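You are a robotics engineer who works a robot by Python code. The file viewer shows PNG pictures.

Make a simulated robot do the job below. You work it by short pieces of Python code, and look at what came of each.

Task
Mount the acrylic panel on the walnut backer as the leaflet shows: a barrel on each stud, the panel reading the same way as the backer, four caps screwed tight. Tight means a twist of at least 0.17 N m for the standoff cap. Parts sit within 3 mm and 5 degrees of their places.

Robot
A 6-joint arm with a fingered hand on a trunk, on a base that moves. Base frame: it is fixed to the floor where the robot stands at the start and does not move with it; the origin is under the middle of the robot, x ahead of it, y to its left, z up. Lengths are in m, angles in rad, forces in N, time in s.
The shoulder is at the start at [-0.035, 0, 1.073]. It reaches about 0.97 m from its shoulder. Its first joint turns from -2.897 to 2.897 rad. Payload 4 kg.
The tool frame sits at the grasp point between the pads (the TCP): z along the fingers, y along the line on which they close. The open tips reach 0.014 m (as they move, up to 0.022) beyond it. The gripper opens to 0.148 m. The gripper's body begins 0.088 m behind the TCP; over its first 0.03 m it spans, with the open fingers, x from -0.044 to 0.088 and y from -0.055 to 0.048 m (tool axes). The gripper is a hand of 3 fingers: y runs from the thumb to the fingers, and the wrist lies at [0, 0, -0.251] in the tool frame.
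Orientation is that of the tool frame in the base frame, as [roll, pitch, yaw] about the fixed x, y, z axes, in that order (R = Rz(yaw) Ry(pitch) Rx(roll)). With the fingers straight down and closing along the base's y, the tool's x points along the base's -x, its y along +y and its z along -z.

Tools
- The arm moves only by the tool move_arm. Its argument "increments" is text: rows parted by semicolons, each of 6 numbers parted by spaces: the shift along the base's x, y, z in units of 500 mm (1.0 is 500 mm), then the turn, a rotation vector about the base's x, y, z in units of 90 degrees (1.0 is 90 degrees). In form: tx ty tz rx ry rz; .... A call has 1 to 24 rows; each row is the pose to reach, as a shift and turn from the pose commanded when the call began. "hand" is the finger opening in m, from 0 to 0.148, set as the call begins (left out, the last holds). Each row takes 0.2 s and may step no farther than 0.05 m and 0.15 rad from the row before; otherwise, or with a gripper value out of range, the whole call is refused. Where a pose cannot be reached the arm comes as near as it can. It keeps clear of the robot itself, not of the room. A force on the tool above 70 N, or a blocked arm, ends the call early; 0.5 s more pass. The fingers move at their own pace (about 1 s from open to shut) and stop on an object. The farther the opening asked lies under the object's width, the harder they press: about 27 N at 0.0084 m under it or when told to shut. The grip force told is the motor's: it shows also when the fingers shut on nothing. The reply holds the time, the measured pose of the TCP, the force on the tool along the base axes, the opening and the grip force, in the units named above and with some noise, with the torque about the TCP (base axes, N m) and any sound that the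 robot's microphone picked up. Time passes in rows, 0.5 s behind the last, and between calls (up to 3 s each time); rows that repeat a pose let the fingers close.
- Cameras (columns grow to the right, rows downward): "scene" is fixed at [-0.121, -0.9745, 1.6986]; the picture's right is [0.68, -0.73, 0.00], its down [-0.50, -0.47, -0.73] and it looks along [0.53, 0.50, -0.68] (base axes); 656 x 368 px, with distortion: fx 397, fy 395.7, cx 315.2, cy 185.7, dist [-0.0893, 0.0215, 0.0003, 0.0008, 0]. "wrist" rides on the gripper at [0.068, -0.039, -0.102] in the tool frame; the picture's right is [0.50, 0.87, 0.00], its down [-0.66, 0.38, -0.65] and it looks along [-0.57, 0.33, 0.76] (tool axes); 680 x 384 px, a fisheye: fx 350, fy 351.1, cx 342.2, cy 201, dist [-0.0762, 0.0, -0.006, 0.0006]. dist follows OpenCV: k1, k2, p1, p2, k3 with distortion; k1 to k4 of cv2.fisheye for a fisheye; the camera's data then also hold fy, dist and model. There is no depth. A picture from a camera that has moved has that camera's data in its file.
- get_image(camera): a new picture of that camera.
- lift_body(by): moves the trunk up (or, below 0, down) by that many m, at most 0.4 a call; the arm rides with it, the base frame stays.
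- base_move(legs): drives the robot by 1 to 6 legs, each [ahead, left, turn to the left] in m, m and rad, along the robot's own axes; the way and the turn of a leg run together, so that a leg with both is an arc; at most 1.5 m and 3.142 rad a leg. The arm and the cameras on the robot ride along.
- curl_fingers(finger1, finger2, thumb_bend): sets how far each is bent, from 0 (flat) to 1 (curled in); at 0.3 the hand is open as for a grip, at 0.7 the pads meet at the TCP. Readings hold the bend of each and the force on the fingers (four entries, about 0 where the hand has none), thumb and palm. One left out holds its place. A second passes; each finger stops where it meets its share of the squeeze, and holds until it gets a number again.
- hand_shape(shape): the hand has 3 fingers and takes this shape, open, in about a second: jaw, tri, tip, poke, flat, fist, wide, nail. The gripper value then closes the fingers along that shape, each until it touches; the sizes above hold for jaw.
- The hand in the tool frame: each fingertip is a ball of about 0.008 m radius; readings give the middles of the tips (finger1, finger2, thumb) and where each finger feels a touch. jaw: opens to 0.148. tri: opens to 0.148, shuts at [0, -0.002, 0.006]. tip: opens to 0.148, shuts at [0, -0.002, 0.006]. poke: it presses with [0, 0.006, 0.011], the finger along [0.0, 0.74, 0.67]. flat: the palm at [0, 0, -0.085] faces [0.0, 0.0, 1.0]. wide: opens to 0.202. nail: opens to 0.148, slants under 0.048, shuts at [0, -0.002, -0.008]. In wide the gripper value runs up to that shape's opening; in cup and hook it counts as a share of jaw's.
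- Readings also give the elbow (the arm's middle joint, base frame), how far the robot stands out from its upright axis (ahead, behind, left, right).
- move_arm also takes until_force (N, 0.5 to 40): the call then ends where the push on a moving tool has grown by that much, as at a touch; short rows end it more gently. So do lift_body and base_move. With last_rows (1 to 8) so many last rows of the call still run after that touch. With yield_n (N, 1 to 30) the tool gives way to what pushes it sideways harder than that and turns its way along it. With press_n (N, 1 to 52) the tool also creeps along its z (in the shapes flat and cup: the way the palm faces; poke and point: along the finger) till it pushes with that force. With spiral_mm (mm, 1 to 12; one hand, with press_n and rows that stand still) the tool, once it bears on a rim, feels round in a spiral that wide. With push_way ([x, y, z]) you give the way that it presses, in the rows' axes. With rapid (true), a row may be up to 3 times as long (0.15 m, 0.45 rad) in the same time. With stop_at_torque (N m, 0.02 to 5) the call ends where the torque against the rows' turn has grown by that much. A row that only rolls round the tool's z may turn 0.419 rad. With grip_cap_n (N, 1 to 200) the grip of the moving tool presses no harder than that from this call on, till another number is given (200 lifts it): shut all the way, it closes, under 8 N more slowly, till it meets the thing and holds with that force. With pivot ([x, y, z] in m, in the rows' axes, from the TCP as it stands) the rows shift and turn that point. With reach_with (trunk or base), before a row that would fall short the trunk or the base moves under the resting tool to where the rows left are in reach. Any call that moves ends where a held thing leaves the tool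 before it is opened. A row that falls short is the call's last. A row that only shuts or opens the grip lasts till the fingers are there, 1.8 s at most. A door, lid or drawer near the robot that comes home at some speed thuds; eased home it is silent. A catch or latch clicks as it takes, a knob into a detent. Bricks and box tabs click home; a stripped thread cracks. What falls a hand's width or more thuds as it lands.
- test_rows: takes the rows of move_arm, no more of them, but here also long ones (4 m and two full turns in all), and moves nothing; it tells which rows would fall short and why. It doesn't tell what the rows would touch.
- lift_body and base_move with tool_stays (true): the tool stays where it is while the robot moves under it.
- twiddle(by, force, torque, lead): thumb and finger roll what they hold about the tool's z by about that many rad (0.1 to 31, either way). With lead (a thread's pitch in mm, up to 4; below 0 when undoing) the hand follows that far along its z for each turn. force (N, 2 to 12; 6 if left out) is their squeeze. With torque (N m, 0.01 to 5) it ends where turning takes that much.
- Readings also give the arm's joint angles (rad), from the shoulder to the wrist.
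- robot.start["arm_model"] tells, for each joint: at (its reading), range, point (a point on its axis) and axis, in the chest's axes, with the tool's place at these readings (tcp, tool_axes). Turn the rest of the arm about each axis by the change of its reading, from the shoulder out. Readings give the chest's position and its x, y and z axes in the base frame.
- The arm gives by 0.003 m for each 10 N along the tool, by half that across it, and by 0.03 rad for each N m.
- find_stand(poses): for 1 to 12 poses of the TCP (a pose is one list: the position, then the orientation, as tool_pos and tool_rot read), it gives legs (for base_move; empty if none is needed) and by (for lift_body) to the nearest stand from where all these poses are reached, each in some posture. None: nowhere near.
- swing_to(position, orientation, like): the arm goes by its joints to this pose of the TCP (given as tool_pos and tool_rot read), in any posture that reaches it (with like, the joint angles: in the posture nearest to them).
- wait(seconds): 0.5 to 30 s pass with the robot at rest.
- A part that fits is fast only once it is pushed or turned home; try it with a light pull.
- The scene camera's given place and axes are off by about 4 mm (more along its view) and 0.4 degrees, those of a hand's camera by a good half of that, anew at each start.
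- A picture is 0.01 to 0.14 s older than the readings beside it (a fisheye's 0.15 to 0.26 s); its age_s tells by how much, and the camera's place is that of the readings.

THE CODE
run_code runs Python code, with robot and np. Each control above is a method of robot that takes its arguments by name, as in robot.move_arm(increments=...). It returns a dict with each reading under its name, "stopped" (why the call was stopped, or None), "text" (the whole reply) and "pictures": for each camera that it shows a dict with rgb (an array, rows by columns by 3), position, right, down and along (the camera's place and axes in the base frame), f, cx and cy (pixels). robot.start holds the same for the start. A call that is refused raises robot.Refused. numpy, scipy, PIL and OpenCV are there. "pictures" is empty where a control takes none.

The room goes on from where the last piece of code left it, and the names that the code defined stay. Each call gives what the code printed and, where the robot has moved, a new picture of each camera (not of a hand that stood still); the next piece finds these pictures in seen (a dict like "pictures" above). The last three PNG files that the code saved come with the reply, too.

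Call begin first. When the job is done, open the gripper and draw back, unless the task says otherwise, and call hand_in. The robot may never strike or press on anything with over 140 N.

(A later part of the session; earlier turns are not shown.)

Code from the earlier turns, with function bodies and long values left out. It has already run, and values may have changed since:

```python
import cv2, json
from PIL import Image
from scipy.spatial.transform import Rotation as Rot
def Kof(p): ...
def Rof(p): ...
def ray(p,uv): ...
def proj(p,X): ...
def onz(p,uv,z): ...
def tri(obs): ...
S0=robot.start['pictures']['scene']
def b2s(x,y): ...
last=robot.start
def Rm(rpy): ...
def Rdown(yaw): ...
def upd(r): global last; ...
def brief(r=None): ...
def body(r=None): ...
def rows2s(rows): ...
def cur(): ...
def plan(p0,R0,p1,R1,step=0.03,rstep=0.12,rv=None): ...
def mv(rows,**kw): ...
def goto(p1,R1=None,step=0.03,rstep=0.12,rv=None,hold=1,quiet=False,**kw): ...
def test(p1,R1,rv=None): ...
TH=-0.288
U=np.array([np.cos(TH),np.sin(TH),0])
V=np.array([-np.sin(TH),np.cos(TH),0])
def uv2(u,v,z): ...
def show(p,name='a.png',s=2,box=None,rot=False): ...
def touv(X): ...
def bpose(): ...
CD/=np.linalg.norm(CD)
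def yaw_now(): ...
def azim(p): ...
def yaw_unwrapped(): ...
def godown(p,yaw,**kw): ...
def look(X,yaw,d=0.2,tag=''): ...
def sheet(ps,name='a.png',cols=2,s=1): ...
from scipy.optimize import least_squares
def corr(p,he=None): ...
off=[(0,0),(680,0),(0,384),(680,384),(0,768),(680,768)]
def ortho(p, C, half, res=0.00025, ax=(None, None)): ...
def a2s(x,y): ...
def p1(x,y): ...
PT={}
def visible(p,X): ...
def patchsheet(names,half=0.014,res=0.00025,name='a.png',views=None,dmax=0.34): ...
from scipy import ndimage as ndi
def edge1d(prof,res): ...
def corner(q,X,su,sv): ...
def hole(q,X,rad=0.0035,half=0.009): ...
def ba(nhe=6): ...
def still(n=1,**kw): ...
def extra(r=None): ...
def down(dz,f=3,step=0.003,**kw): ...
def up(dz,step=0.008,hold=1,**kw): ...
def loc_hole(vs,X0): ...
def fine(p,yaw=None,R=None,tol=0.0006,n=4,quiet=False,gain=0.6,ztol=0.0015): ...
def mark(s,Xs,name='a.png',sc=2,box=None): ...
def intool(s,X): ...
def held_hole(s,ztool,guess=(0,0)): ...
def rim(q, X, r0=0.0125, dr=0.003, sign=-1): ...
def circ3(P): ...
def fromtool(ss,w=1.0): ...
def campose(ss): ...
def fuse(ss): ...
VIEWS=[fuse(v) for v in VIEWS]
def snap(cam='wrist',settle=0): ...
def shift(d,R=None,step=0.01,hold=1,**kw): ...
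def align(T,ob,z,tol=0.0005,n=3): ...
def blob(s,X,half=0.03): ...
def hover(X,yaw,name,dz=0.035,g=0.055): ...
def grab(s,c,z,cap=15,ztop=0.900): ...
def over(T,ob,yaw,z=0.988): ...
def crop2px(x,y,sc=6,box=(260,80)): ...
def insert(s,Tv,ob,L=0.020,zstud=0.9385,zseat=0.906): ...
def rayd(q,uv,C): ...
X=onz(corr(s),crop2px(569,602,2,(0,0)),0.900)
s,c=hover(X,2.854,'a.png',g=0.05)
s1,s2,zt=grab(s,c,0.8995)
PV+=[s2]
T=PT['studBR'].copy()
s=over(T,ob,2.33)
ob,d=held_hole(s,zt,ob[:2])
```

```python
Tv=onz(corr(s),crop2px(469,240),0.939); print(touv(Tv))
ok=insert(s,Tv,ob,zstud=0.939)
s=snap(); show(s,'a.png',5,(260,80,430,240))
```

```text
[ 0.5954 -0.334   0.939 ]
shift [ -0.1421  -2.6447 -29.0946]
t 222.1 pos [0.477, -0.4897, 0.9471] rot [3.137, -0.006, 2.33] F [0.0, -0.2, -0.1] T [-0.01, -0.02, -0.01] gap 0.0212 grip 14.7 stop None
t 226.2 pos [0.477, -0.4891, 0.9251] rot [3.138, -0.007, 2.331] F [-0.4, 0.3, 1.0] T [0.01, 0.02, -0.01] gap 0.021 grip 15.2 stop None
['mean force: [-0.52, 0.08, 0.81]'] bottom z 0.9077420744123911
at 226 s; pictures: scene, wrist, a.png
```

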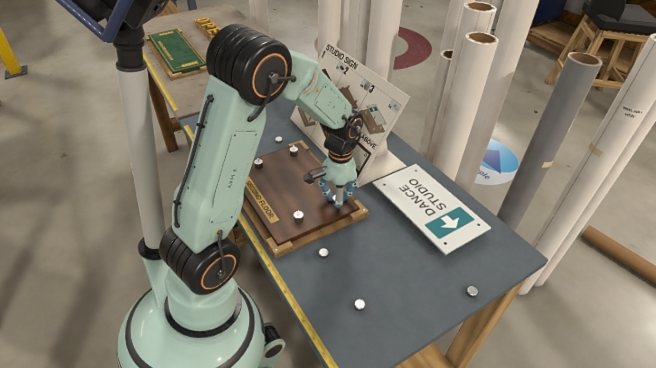

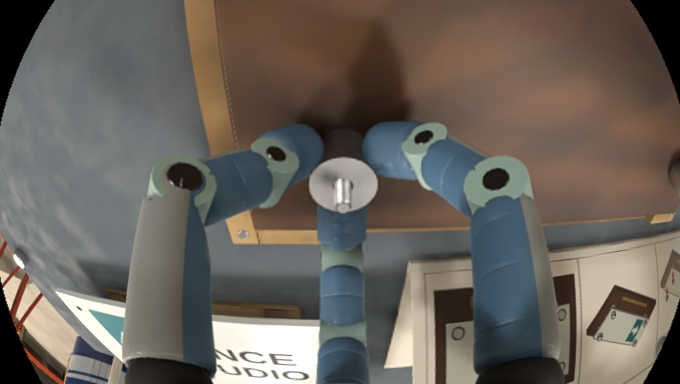

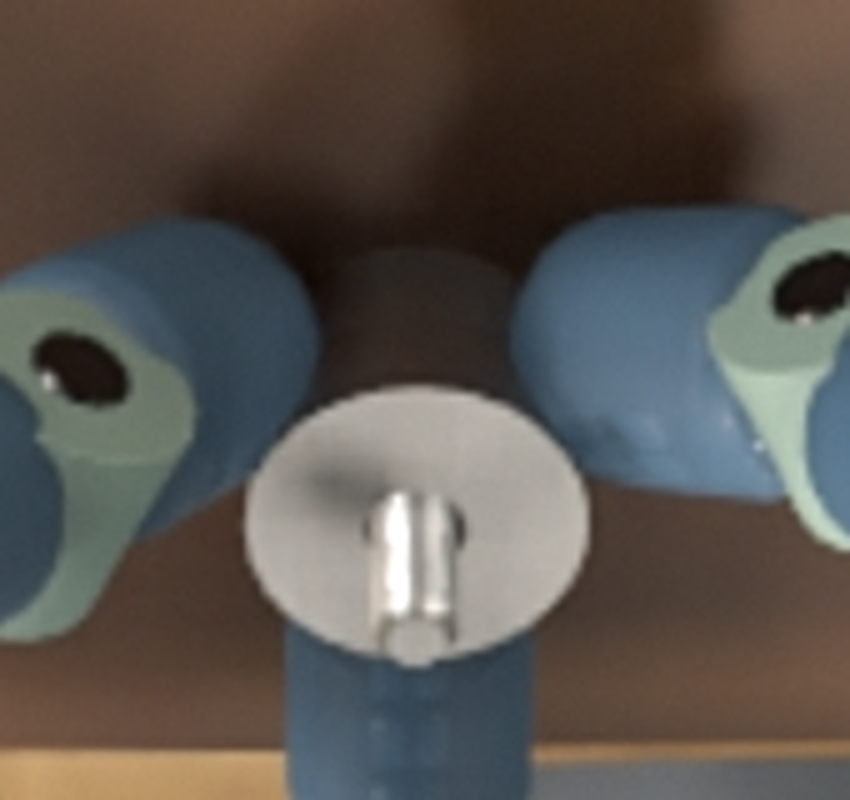

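```python
still(2,hand=0.055); up(0.10,step=0.02); still(1,hand=0.148)
PV=PV[:2]
goto(uv2(0.64,-0.48,1.03),quiet=True)
for (u,v,z,y) in [(0.72,-0.46,1.03,2.33),(0.80,-0.56,1.02,3.6),(0.80,-0.60,1.0,3.9),(0.82,-0.46,1.02,3.6),(0.80,-0.47,1.01,0.76),(0.72,-0.53,0.98,1.8)]:
    godown(uv2(u,v,z),y,quiet=True); PV.append(snap(settle=0.6))
brief(); sheet(PV[2:])
```

```text
t 250.2 pos [0.5394, -0.7137, 0.9786] rot [-3.138, -0.002, 1.796] F [0.3, -0.4, 0.2] T [-0.02, 0.01, 0.0] gap 0.1476 grip 0.0 stop None
at 250 s; pictures: scene, wrist, a.png
```

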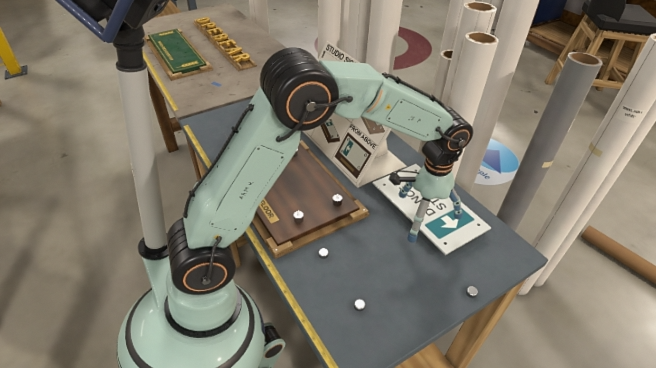

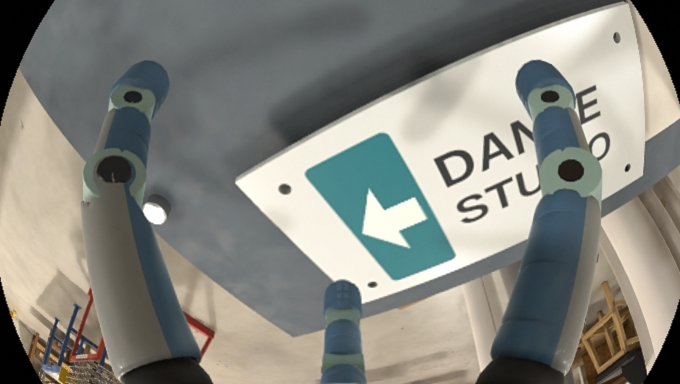

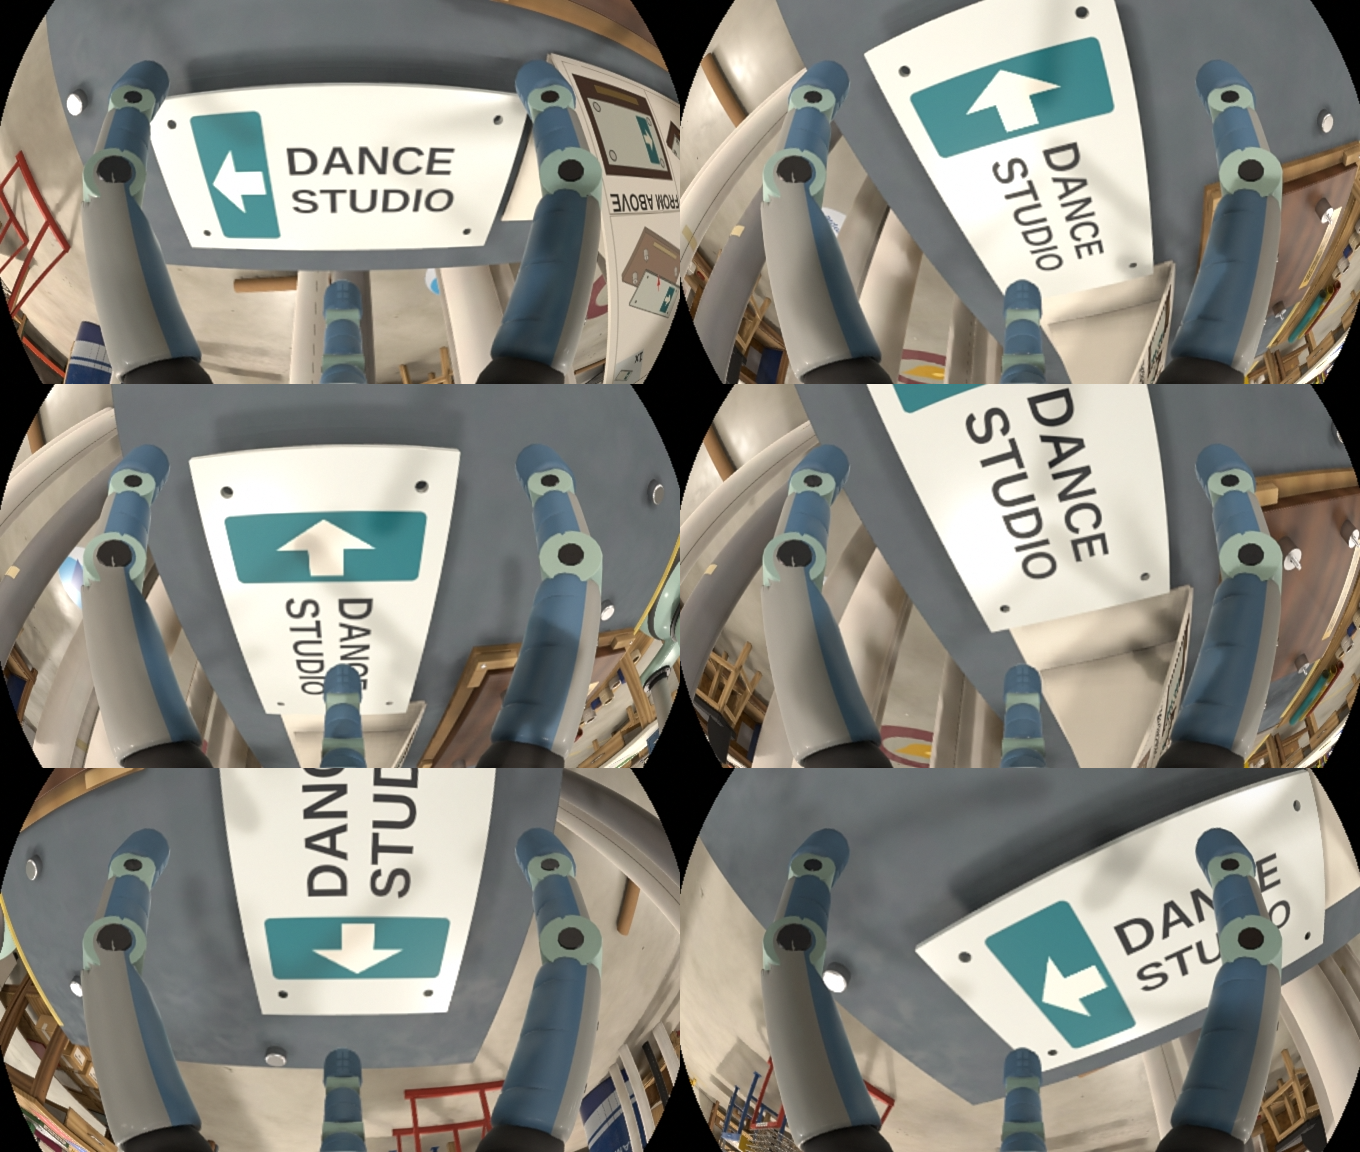

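```python
pm={'hNR':{0:(172,125),1:(1082,12),2:(422,487),4:(283,994),5:(965,957)},
    'hFR':{0:(207,232),1:(905,71),2:(227,492),4:(428,993),5:(1053,1052)},
    'hNL':{0:(498,120),1:(1133,265),2:(392,703),3:(1145,576),5:(1297,805)},
    'hFL':{0:(467,231),2:(281,703),3:(1005,609),5:(1307,936)},
    'cFR':{0:(192,246),1:(865,54),2:(190,461),4:(448,1012)},
    'cNR':{2:(460,452),4:(262,1014),5:(917,950)},
    'cFL':{0:(485,245),2:(268,713),3:(991,632)},
    'cNL':{2:(409,714),3:(1170,591),1:(1154,275)}}
PP={}
for n,m in pm.items():
    obs=[(corr(PV[2+i]),np.array(uv,float)-off[i]) for i,uv in m.items()]
    X,e=tri(obs)
    if n[0]=='h':
        X,e=loc_hole([PV[2+i] for i in m if i!=1 or n!='hNR'],X)
    PP[n]=X; print(n,touv(X),np.abs(e).max())
dd=lambda a,b: round(np.linalg.norm(PP[a]-PP[b]),4)
print(dd('hNR','hFR'),dd('hNL','hFL'),dd('hNR','hNL'),dd('hFR','hFL'),'|',dd('cNR','cFR'),dd('cNL','cFL'),dd('cNR','cNL'),dd('cFR','cFL'))
Cp=np.mean([PP[n] for n in PP if n[0]=='h'],0); print(touv(Cp))
ims=[ortho(corr(PV[i]),Cp,(0.17,0.10),0.0005) for i in (2,4,5,7)]
sheet(ims)
show(PV[0],'b.png',6,(360,150,500,270))
```

```text
hNR [ 0.7523 -0.5921  0.9108] 1.1
hFR [ 0.8721 -0.5909  0.9108] 1.2
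hNL [ 0.7501 -0.3436  0.9116] 1.2
hFL [ 0.87   -0.3419  0.911 ] 1.4
cFR [ 0.8938 -0.6147  0.9112] 1.0
cNR [ 0.7308 -0.6158  0.9108] 1.8
cFL [ 0.8902 -0.3164  0.9119] 1.2
cNL [ 0.7283 -0.3276  0.9196] 1.8
0.1198 0.1199 0.2485 0.2491 | 0.163 0.1624 0.2884 0.2984
[ 0.8111 -0.4671  0.911 ]
at 250 s; pictures: a.png, b.png
```

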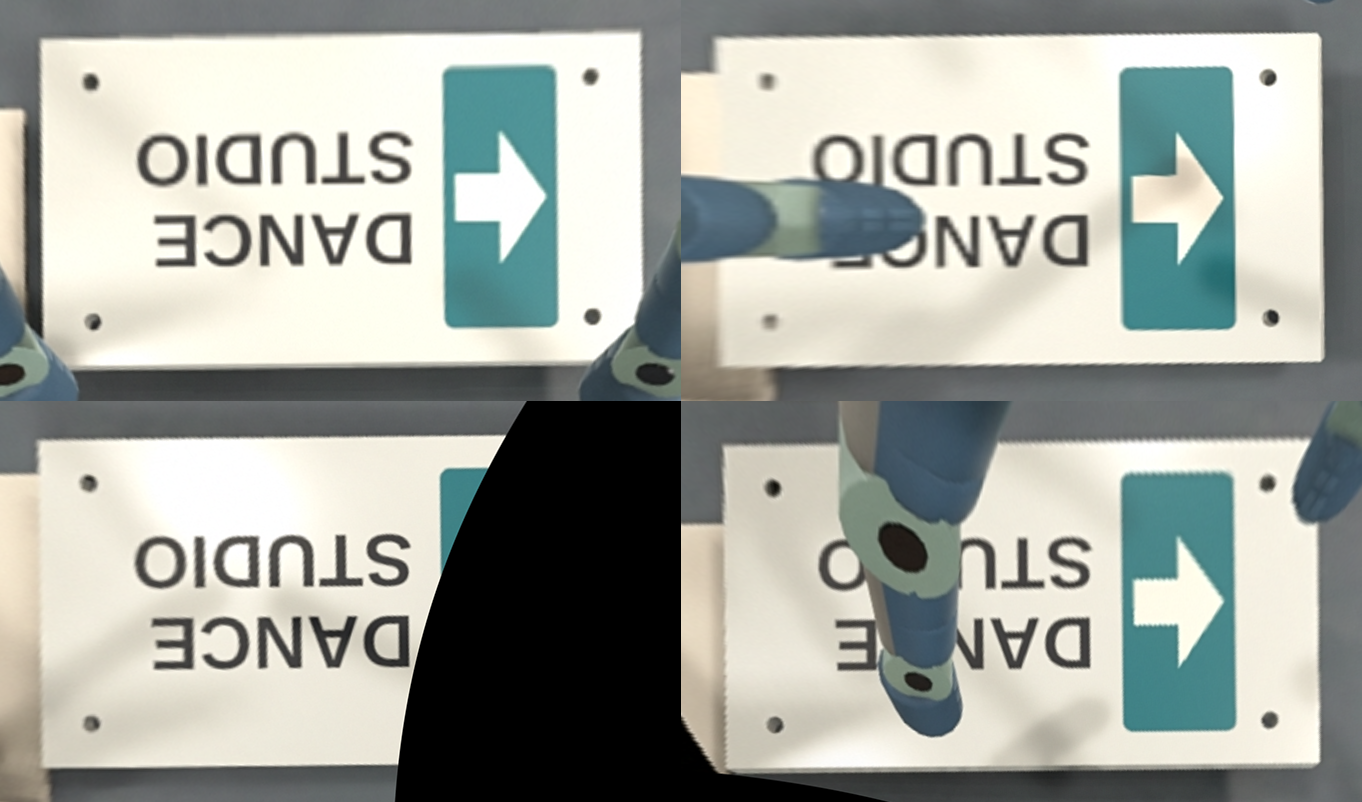

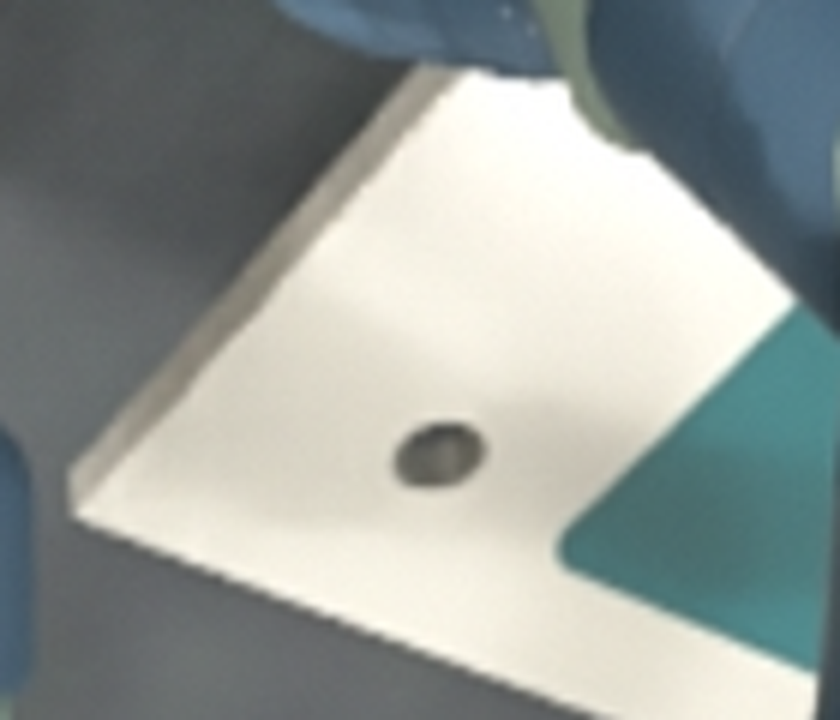

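```python
godown(uv2(0.60,-0.58,1.02),2.854,quiet=True)
upd(robot.hand_shape(shape='wide')); r=still(2,hand=0.202); print(r['fingertips'])
sA=snap('scene'); wA=snap(settle=0.5)
for g in (0.195,0.188,0.18):
    r=still(3,hand=g); print(g,r['finger_gap'],r['bend'],r['fingertips'])
sB=snap('scene'); wB=snap()
still(2,hand=0.202)
sheet([sA['rgb'][160:300,340:480],sB['rgb'][160:300,340:480]],'a.png',s=5)
sheet([wA,wB],'b.png')
show(s,'c.png',4,(40,260,380,384))
```

```text
[[0.0964, 0.0548, -0.0109], [-0.0933, 0.0536, -0.0114], [0.0, -0.1084, -0.0135]]
0.195 0.1946 [0.09, 0.09, 0.03] [[0.0924, 0.054, -0.0085], [-0.0918, 0.0534, -0.0089], [-0.0007, -0.1056, -0.011]]
0.188 0.1879 [0.13, 0.13, 0.06] [[0.0872, 0.0506, -0.0074], [-0.0879, 0.0514, -0.0075], [-0.0002, -0.1023, -0.0079]]
0.18 0.1796 [0.17, 0.17, 0.12] [[0.0851, 0.049, -0.0048], [-0.0838, 0.0493, -0.0034], [-0.0004, -0.0984, -0.0037]]
at 259 s; pictures: scene, wrist, a.png, b.png, c.png
```

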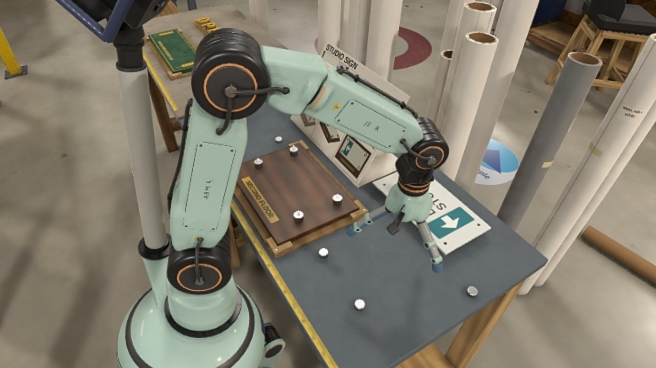

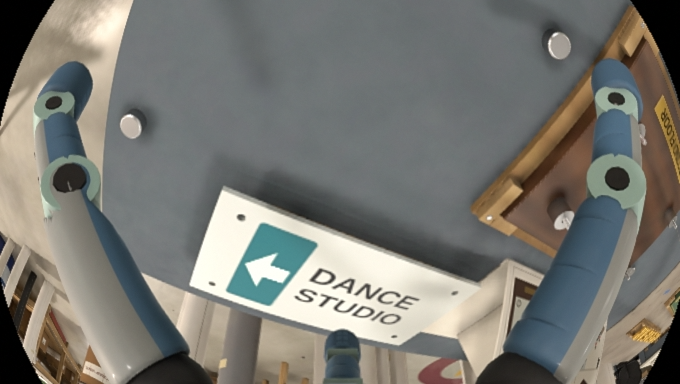

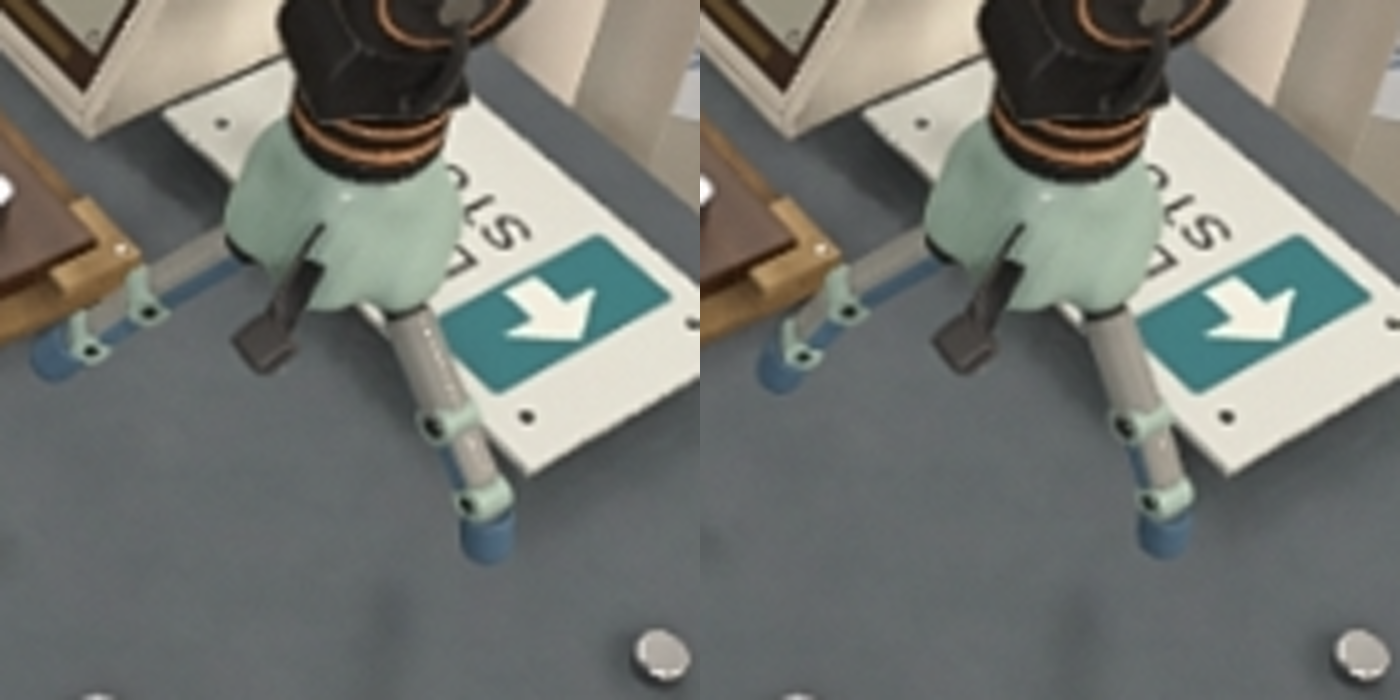

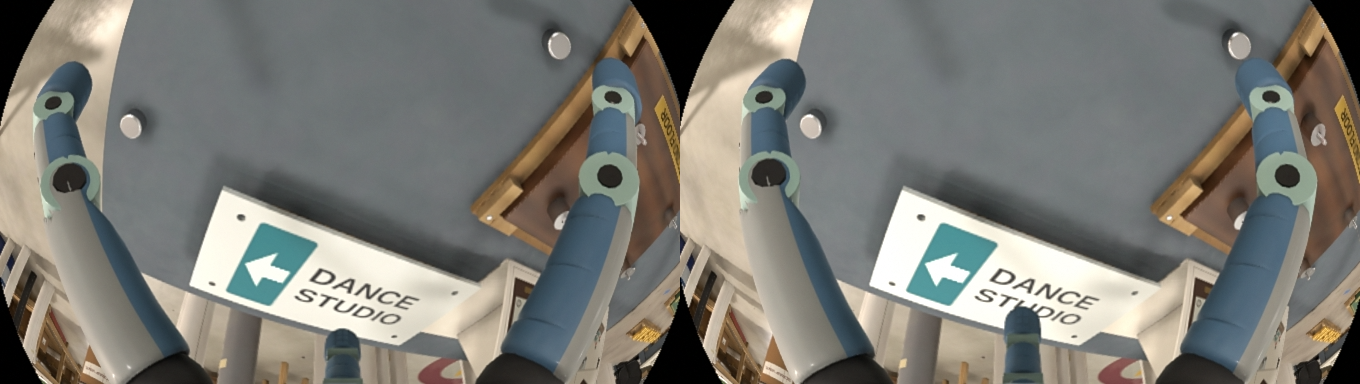

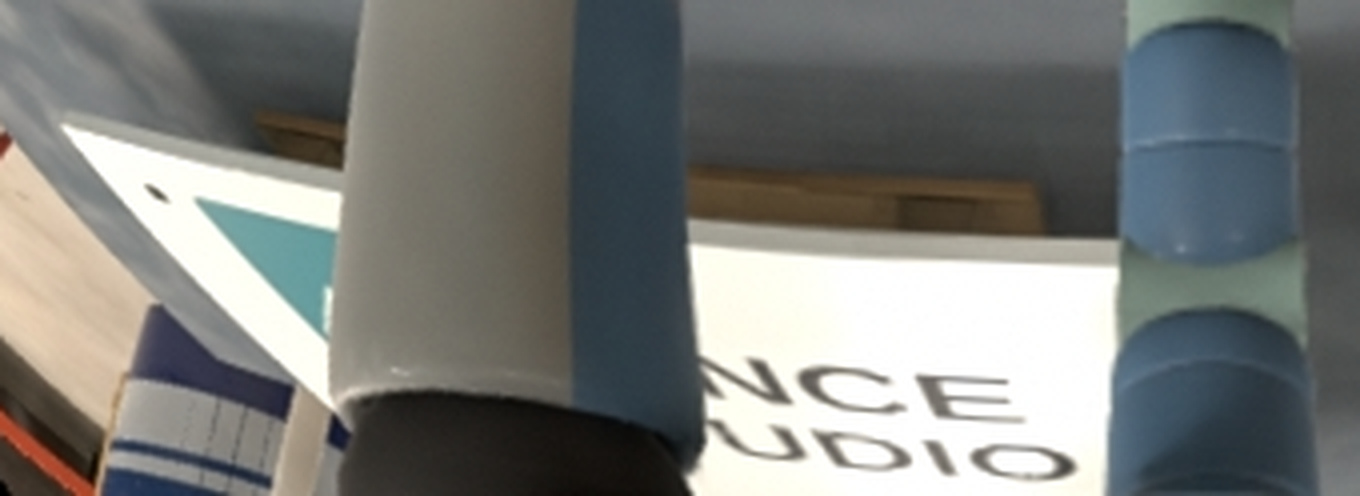

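```python
for uv in [(40+258/4,260+116/4),(40+1040/4,260+183/4)]: print('rest',touv(onz(corr(s),uv,0.88)))
print('thickness: edge', touv(onz(corr(s),(40+900/4,260+257/4),0.911)), [ (z,touv(onz(corr(s),(40+900/4,260+231/4),z)).round(4)) for z in (0.904,0.905,0.906)])
def fingerpt(ss,uv,lat=0.010):
    q=corr(ss);Rt=Rm(ss['tool_rot']); o=intool(ss,q['position']); d=Rt.T@ray(q,uv)
    n=np.array([0.5,-0.866,0]); t=(lat-o@n)/(d@n); P=o+t*d
    return round(P@np.array([0.866,0.5,0]),4),round(P[2],4)
for lat in (0.009,0.012):
  for nm,ss,js in [('wide',wA,[(614,97),(608,176)]),('0.18',wB,[(591,96),(607,176)]),('jaw',VIEWS[0],[(549,96),(571,170)]),('barrel',s,[(424,137),(496,179)])]:
    print(lat,nm,[fingerpt(ss,uv,lat) for uv in js])
sheet([wA['rgb'][40:230,540:680],wB['rgb'][40:230,540:680]],'a.png',s=5)
```

```text
rest [ 0.7574 -0.5694  0.88  ]
rest [ 0.7523 -0.3663  0.88  ]
thickness: edge [ 0.7294 -0.3868  0.911 ] [(0.904, array([ 0.7322, -0.3882,  0.904 ])), (0.905, array([ 0.7305, -0.3877,  0.905 ])), (0.906, array([ 0.7287, -0.3873,  0.906 ]))]
0.009 wide [(np.float64(0.0967), np.float64(-0.03)), (np.float64(0.0743), np.float64(-0.0544))]
0.009 0.18 [(np.float64(0.0898), np.float64(-0.0251)), (np.float64(0.0741), np.float64(-0.0543))]
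0.009 jaw [(np.float64(0.0776), np.float64(-0.0167)), (np.float64(0.0666), np.float64(-0.0476))]
0.009 barrel [(np.float64(0.0347), np.float64(-0.01)), (np.float64(0.0482), np.float64(-0.0399))]
0.012 wide [(np.float64(0.0938), np.float64(-0.0336)), (np.float64(0.0726), np.float64(-0.0568))]
0.012 0.18 [(np.float64(0.0873), np.float64(-0.029)), (np.float64(0.0723), np.float64(-0.0567))]
0.012 jaw [(np.float64(0.0756), np.float64(-0.021)), (np.float64(0.0652), np.float64(-0.0503))]
0.012 barrel [(np.float64(0.0349), np.float64(-0.0147)), (np.float64(0.0478), np.float64(-0.043))]
at 259 s; pictures: a.png
```

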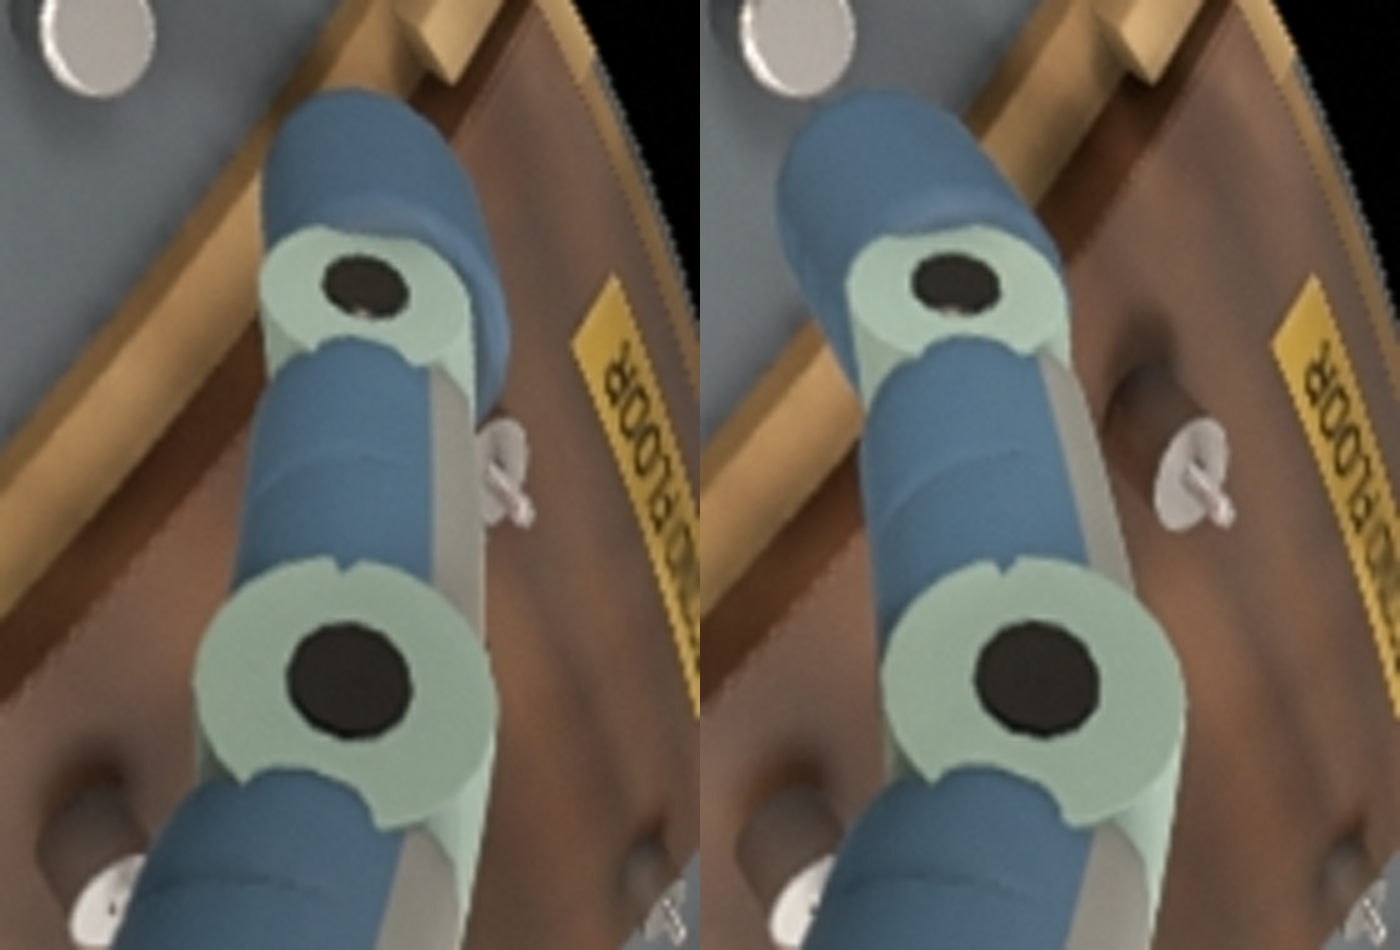

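```python
for b in [(0,0,0),(0.1,0.1,0.05),(0.2,0.2,0.1),(0.3,0.3,0.15),(0,0,0)]:
    r=upd(robot.curl_fingers(finger1=b[0],finger2=b[1],thumb_bend=b[2])); ft=np.array(r['fingertips'])
    print(b,r['bend'],r['shape'],r['finger_gap'],np.hypot(ft[:,0],ft[:,1]),ft[:,2],ft[:2,0],extra())
    if b[0]==0.1: wC=snap()
print(fingerpt(wC,(600,96)))
show(wC,'a.png')
```

```text
(0, 0, 0) [0.0, 0.0, 0.0] fingers 0.1795 [0.1135 0.1133 0.1125] [-0.0149 -0.0134 -0.0152] [ 0.0983 -0.0978] ['mean force: [-0.23, -0.05, -0.09]']
(0.1, 0.1, 0.05) [0.09, 0.09, 0.04] fingers 0.1704 [0.1047 0.1051 0.1089] [-0.0068 -0.0079 -0.012 ] [ 0.0907 -0.0909] ['mean force: [-0.2, -0.04, -0.28]']
(0.2, 0.2, 0.1) [0.19, 0.2, 0.05] fingers 0.1567 [0.0942 0.0944 0.1044] [-0.0003 -0.0005 -0.0084] [ 0.0817 -0.0817] ['mean force: [-0.13, -0.06, -0.17]']
(0.3, 0.3, 0.15) [0.3, 0.3, 0.14] fingers 0.1422 [0.0823 0.082  0.098 ] [ 0.0063  0.0056 -0.0039] [ 0.0719 -0.071 ] ['mean force: [-0.06, -0.22, 0.05]']
(0, 0, 0) [0.03, 0.02, 0.01] fingers 0.1784 [0.1119 0.1122 0.1123] [-0.0127 -0.0135 -0.0142] [ 0.0971 -0.097 ] ['mean force: [-0.07, -0.05, 0.06]']
(np.float64(0.0917), np.float64(-0.0281))
at 264 s; pictures: scene, wrist, a.png
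```

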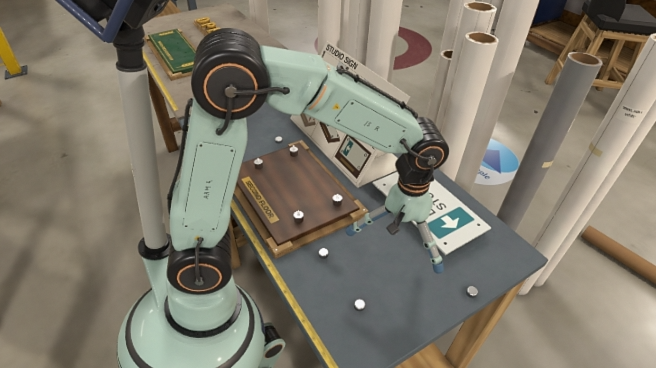

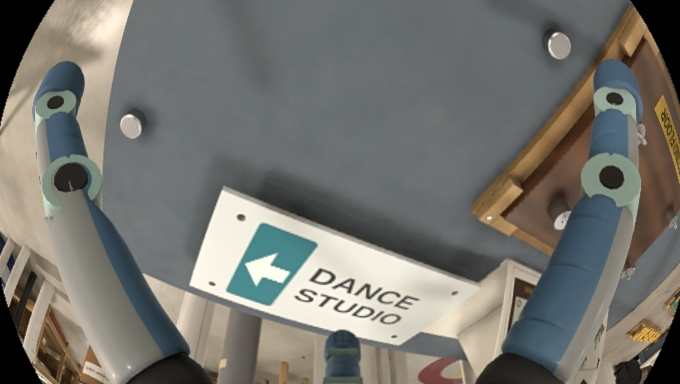

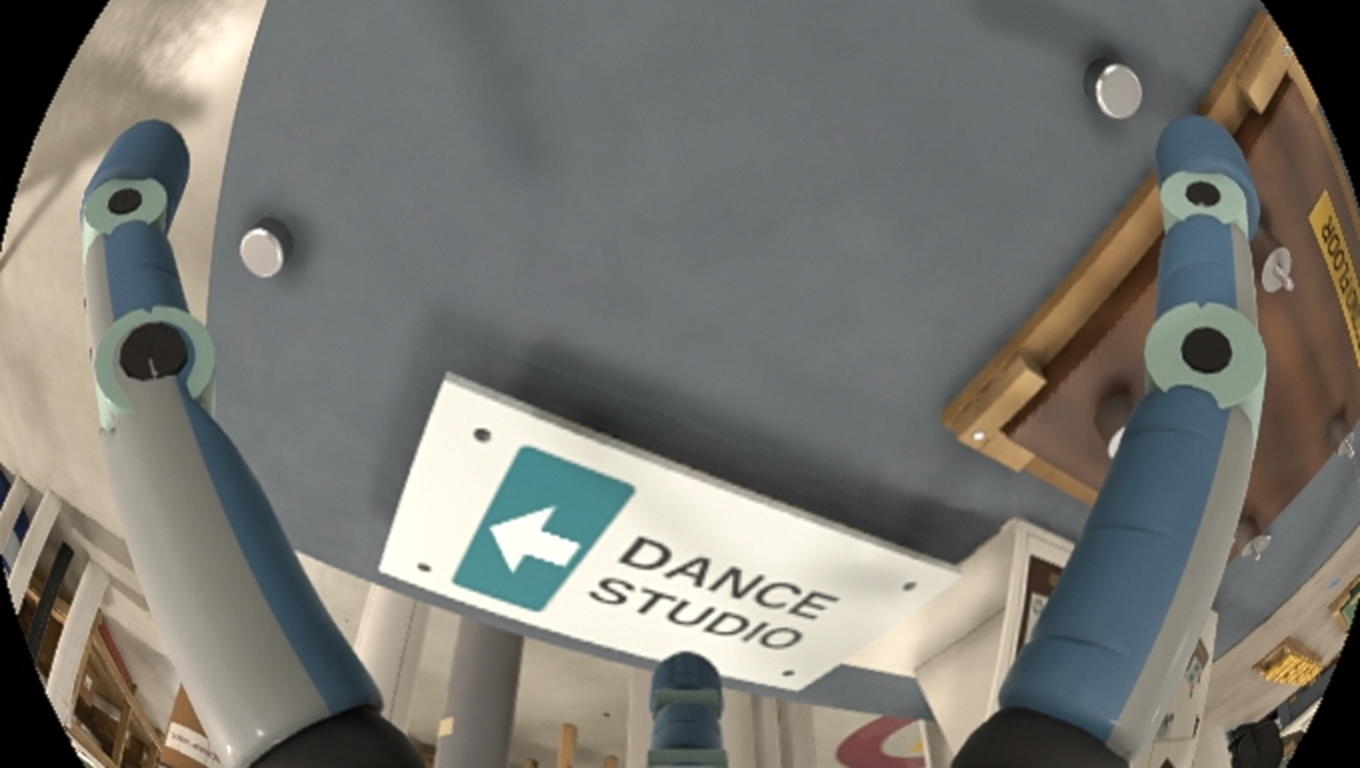

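```python
SV=[]
for X,y,d in [(PT['studBR'],2.33,0.2),(PT['studBR'],0.9,0.2),(PT['studFR'],0.3,0.2),(PT['studFR'],-0.5,0.2),(PT['studFL'],-0.5,0.2),(PT['studFL'],0.9,0.2),(PT['studBL'],1.2,0.2),(PT['studBL'],2.33,0.2),(PT['studFL'],3.5,0.2),(PT['studBL'],3.7,0.2)]:
    R=Rdown(y); p=np.array(X)-(d-0.129)*(R@CD)
    if len(SV)==0: godown(np.r_[p[:2],1.02],y,quiet=True)
    godown(p,y,quiet=True); SV.append(snap(settle=0.6))
brief()
ST=['studFR','studBR','studFL','studBL']
tiles=[];idx=[]
for n in ST:
    row=[]
    for i,ss in enumerate(SV):
        q=corr(ss); X=np.r_[PT[n][:2],0.9385]
        if visible(q,X) and np.linalg.norm(X-q['position'])<0.27:
            o=ortho(q,X,0.008,0.00008).copy(); c=len(o)//2; o[c,::4]=(255,0,0);o[::4,c]=(255,0,0); cv2.putText(o,f'{n}:{i}',(2,12),0,0.5,(0,255,0),1); row.append(o)
    tiles.append(np.hstack(row))
w=max(r.shape[1] for r in tiles); Image.fromarray(np.vstack([np.pad(r,((0,0),(0,w-r.shape[1]),(0,0))) for r in tiles])).save('a.png')
```

```text
t 292.8 pos [0.5231, -0.2882, 0.9953] rot [3.14, -0.004, -2.585] F [0.7, 0.6, -0.1] T [0.05, 0.0, -0.03] gap 0.1801 grip 0.0 stop None
at 293 s; pictures: scene, wrist, a.png
```

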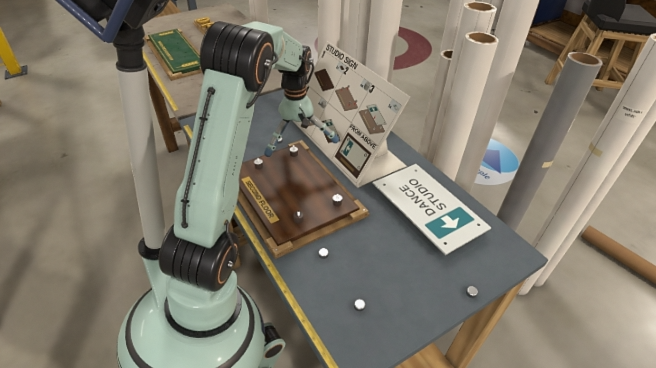

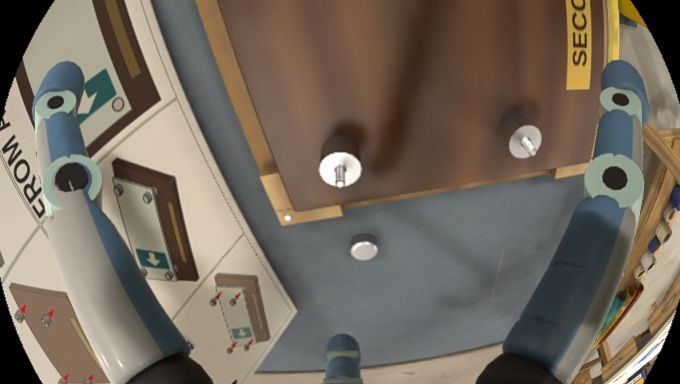

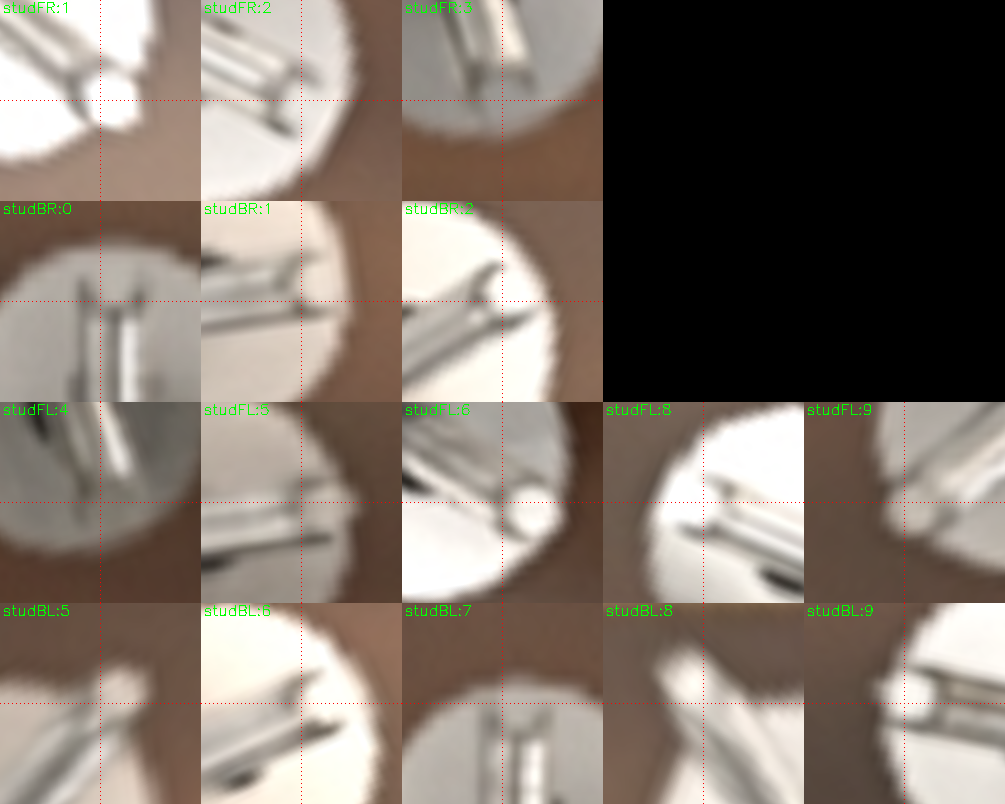

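```python
rd={'studFR':{1:(111,100),2:(104,103),3:(106,104)},'studBR':{0:(112,82),1:(112,84),2:(112,92)},
    'studFL':{4:(112,108),5:(125,109),6:(131,107),8:(90,101),9:(108,109)},'studBL':{5:(124,89),6:(122,97),7:(115,100),8:(83,71),9:(107,92)}}
SN={}
for n,m in rd.items():
    obs=[(corr(SV[i]),proj(corr(SV[i]),np.r_[PT[n][:2],0.9385]-(x-100)*0.00008*V-(y-100)*0.00008*U)) for i,(x,y) in m.items()]
    SN[n],e=tri(obs); print(n,touv(SN[n]),np.abs(e).max())
def fitrect(P):  # order NR,FR(far right),NL,FL in table frame
    M=np.array([[-.06,-.125],[.06,-.125],[-.06,.125],[.06,.125]]); Q=touv(np.array(P))[:,:2]; c=Q.mean(0); Qc=Q-c
    th=np.arctan2((M[:,0]*Qc[:,1]-M[:,1]*Qc[:,0]).sum(),(M*Qc).sum()); R=np.array([[np.cos(th),-np.sin(th)],[np.sin(th),np.cos(th)]])
    return c,th,(Qc-M@R.T)*1000
cS,thS,e=fitrect([SN[n] for n in ST]); print(cS,thS,e)
cP,thP,e=fitrect([PP[n] for n in ('hNR','hFR','hNL','hFL')]); print(cP,thP,e)
yawP=np.pi+TH+thP
Cpan=uv2(cP[0],cP[1],0.911)
pick=Cpan-Rdown(yawP)@np.array([0,0.059,0]); print(touv(pick))
up(0.03); godown(uv2(0.58,-0.50,1.02),yawP,quiet=True); godown(np.r_[pick[:2],1.0],yawP,quiet=True); godown(np.r_[pick[:2],0.945],yawP)
s=snap(settle=0.6); mark(s,[PP[n] for n in PP]);
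```

```text
studFR [ 0.4751 -0.3359  0.9387] 0.4
studBR [ 0.5952 -0.3345  0.9385] 0.7
studFL [ 0.4726 -0.0854  0.9397] 1.2
studBL [ 0.5922 -0.0845  0.9398] 1.6
[ 0.5338 -0.2101] 0.010522310411021828 [[-0.032  -0.2015]
 [ 0.0849 -0.0507]
 [ 0.1757  0.3078]
 [-0.2286 -0.0556]]
[ 0.8111 -0.4671] 0.009344550919237502 [[ 0.0283  0.5781]
 [-0.2142  0.6501]
 [ 0.1356 -0.9398]
 [ 0.0503 -0.2883]]
[ 0.8117 -0.5261  0.911 ]
t 300.0 pos [0.6283, -0.7342, 0.9452] rot [3.136, 0.005, 2.858] F [-0.7, 1.3, -0.5] T [0.02, -0.01, 0.01] gap 0.1801 grip 0.1 stop None
at 301 s; pictures: scene, wrist, a.png
```

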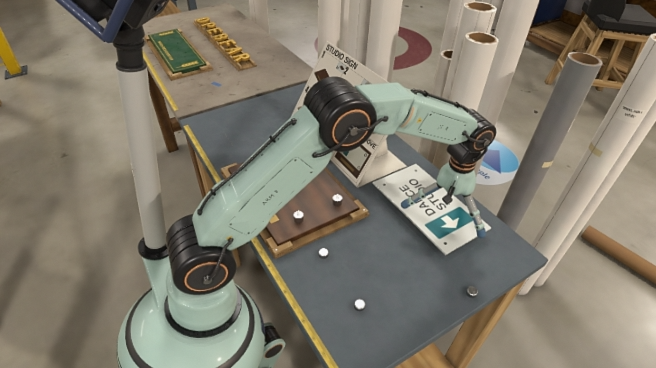

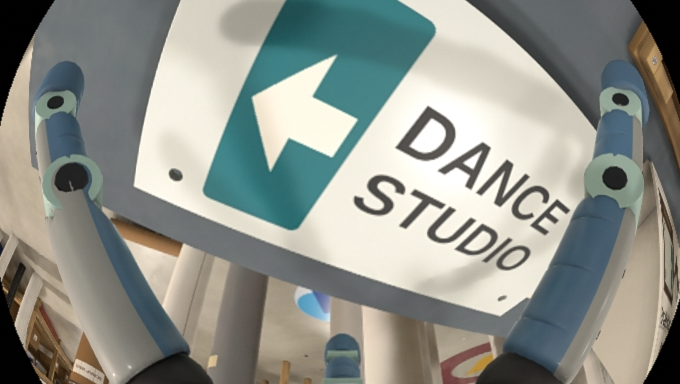

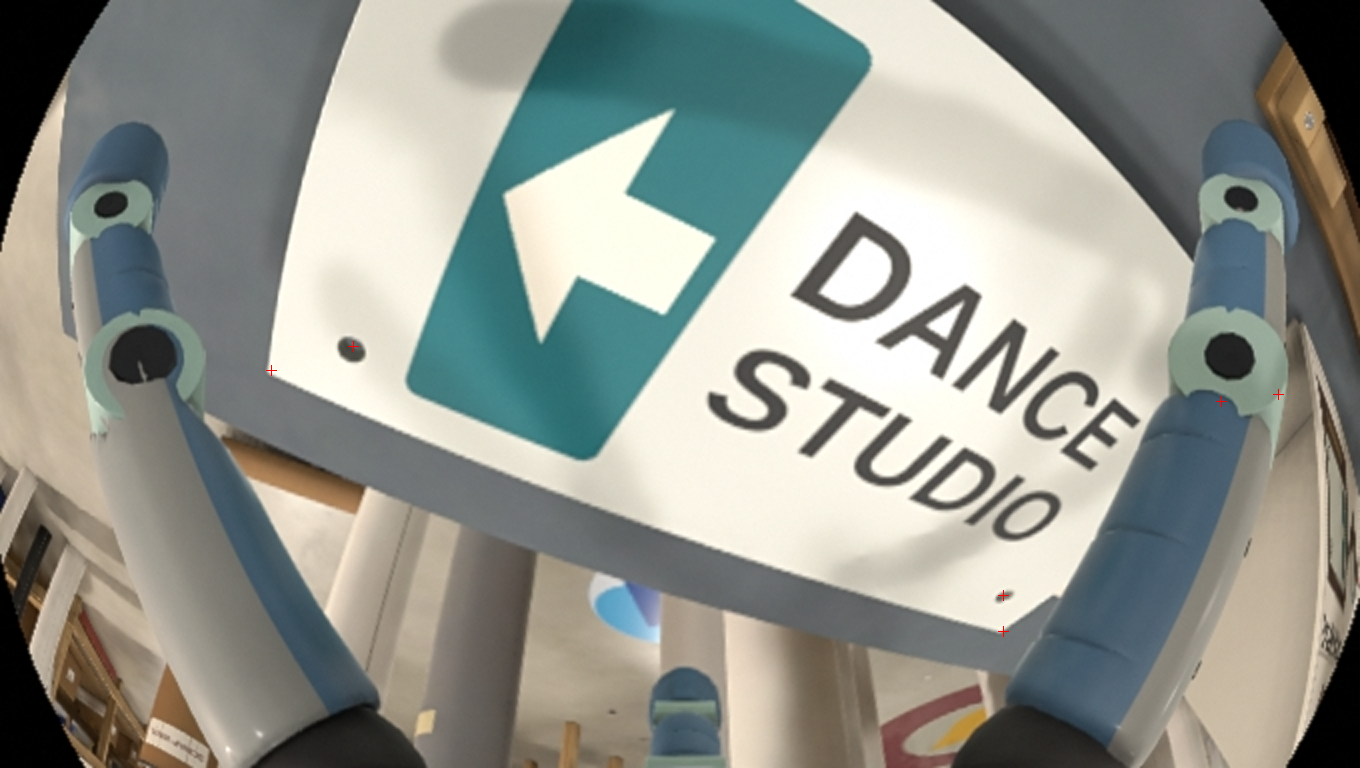

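```python
# panel frame: a = far(+U at the start), b = left(+V at the start), origin at centre of top face
def Rz(a): return Rot.from_rotvec([0,0,a]).as_matrix()
def edge_search(q,R,t,P,N,rng=0.004,nstep=41,sig=1.0):
    """P (n,2) points, N (n,2) normals pointing dark->bright; gives pixel of the edge and its strength"""
    d=np.linspace(-rng,rng,nstep); XY=P[:,None,:]+d[None,:,None]*N[:,None,:]
    W=np.concatenate([XY,np.zeros(XY.shape[:2]+(1,))],2)@R.T+t
    uv=proj(q,W.reshape(-1,3)).reshape(len(P),nstep,2).astype(np.float32)
    g=cv2.remap(q['rgb'][...,0].astype(np.float32),uv[...,0],uv[...,1],cv2.INTER_CUBIC)
    gr=np.gradient(ndi.gaussian_filter1d(g,sig,axis=1),axis=1); k=gr.argmax(1); m=gr.max(1)
    w=np.clip(gr-0.4*m[:,None],0,None)*(np.abs(np.arange(nstep)[None]-k[:,None])<=8); dd_=(w*d).sum(1)/np.maximum(w.sum(1),1e-9)
    con=g[:,-1]-g[:,0]; ok=(k>1)&(k<nstep-2)&(uv[...,0].min(1)>3)&(uv[...,0].max(1)<676)&(uv[...,1].min(1)>3)&(uv[...,1].max(1)<380)&(g.max(1)>165)&((g.max(1)-g.min(1))>55)
    return P+dd_[:,None]*N,ok
def to3(P,R,t): return np.c_[P,np.zeros(len(P))]@R.T+t
def fitpanel(q,R,t,P,N,dof=6,rngs=(0.004,0.002,0.0015),prior=None,verbose=True):
    for rng in rngs:
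        E,ok=edge_search(q,R,t,P,N,rng); uvE=proj(q,to3(E[ok],R,t)); Pk=P[ok];Nk=N[ok]
        Tk=np.c_[-Nk[:,1],Nk[:,0]]; tt=proj(q,to3(Pk+0.0005*Tk,R,t))-proj(q,to3(Pk,R,t)); nn=np.c_[tt[:,1],-tt[:,0]]; nn/=np.linalg.norm(nn,axis=1)[:,None]
        def un(x):
            x=x if dof==6 else np.array([x[0],x[1],0,0,0,x[2]])
            return Rot.from_rotvec(x[3:]).as_matrix()@R,t+x[:3]
        f=lambda x:((proj(q,to3(Pk,*un(x)))-uvE)*nn).sum(1)
        s_=least_squares(f,np.zeros(dof),loss='cauchy',f_scale=0.4,x_scale=0.001); R,t=un(s_.x)
    if verbose: print('  n',ok.sum(),'med',np.median(np.abs(s_.fun)).round(2),'t',touv(t),'rpy',Rot.from_matrix(Rz(-TH)@R).as_euler('xyz'))
    return R,t
HP=np.array([[-.06,-.125],[.06,-.125],[-.06,.125],[.06,.125]])
ang=np.linspace(0,2*np.pi,16,endpoint=False); cn=np.c_[np.cos(ang),np.sin(ang)]
Ph=np.concatenate([h+0.004*cn for h in HP]);Nh=np.concatenate([cn]*4)
R0p=Rz(TH+thP)
poses={}
for i in (2,3,4,7):
    poses[i]=fitpanel(corr(PV[i]),R0p,Cpan,Ph,Nh,dof=6,rngs=(0.003,0.002,0.002))
q=corr(PV[2]);R,t=poses[2]
E,ok=edge_search(q,R,t,Ph,Nh,0.002); print('hole radius',[np.linalg.norm(E[16*k:16*k+16]-HP[k],axis=1).mean().round(5) for k in range(4)])
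for nm,P,N in [('far',np.c_[np.full(9,0.082),np.linspace(-.1,.1,9)],[-1,0]),('near',np.c_[np.full(9,-0.082),np.linspace(-.1,.1,9)],[1,0]),('left',np.c_[np.linspace(-.03,.07,9),np.full(9,0.15)],[0,-1]),('right',np.c_[np.linspace(-.03,.07,9),np.full(9,-0.15)],[0,1])]:
    E,ok=edge_search(q,R,t,P,np.tile(N,(9,1))*1.0,0.004); print(nm,E[:,0 if N[0] else 1])
```

```text
n 64 med 0.14 t [ 0.8118 -0.4675  0.9109] rpy [-0.0034  0.0012  0.008 ]
  n 48 med 0.12 t [ 0.8113 -0.4661  0.911 ] rpy [ 0.0017 -0.0091  0.0112]
  n 64 med 0.22 t [ 0.8112 -0.4664  0.9115] rpy [-0.0017 -0.0026  0.0085]
  n 64 med 0.14 t [ 0.8115 -0.4667  0.9092] rpy [-0.0008  0.0023  0.0093]
hole radius [np.float64(0.00404), np.float64(0.00375), np.float64(0.00411), np.float64(0.00398)]
far [0.0821 0.0821 0.0823 0.0824 0.0826 0.0826 0.0822 0.0817 0.0819]
near [-0.0842 -0.084  -0.0841 -0.0844 -0.0843 -0.0842 -0.0844 -0.0846 -0.0845]
left [0.1501 0.1503 0.1502 0.1502 0.1502 0.1502 0.1502 0.1503 0.1501]
right [-0.15   -0.15   -0.1499 -0.1501 -0.15   -0.1501 -0.15   -0.1499 -0.15  ]
at 301 s; pictures: none, as the robot has not moved
```

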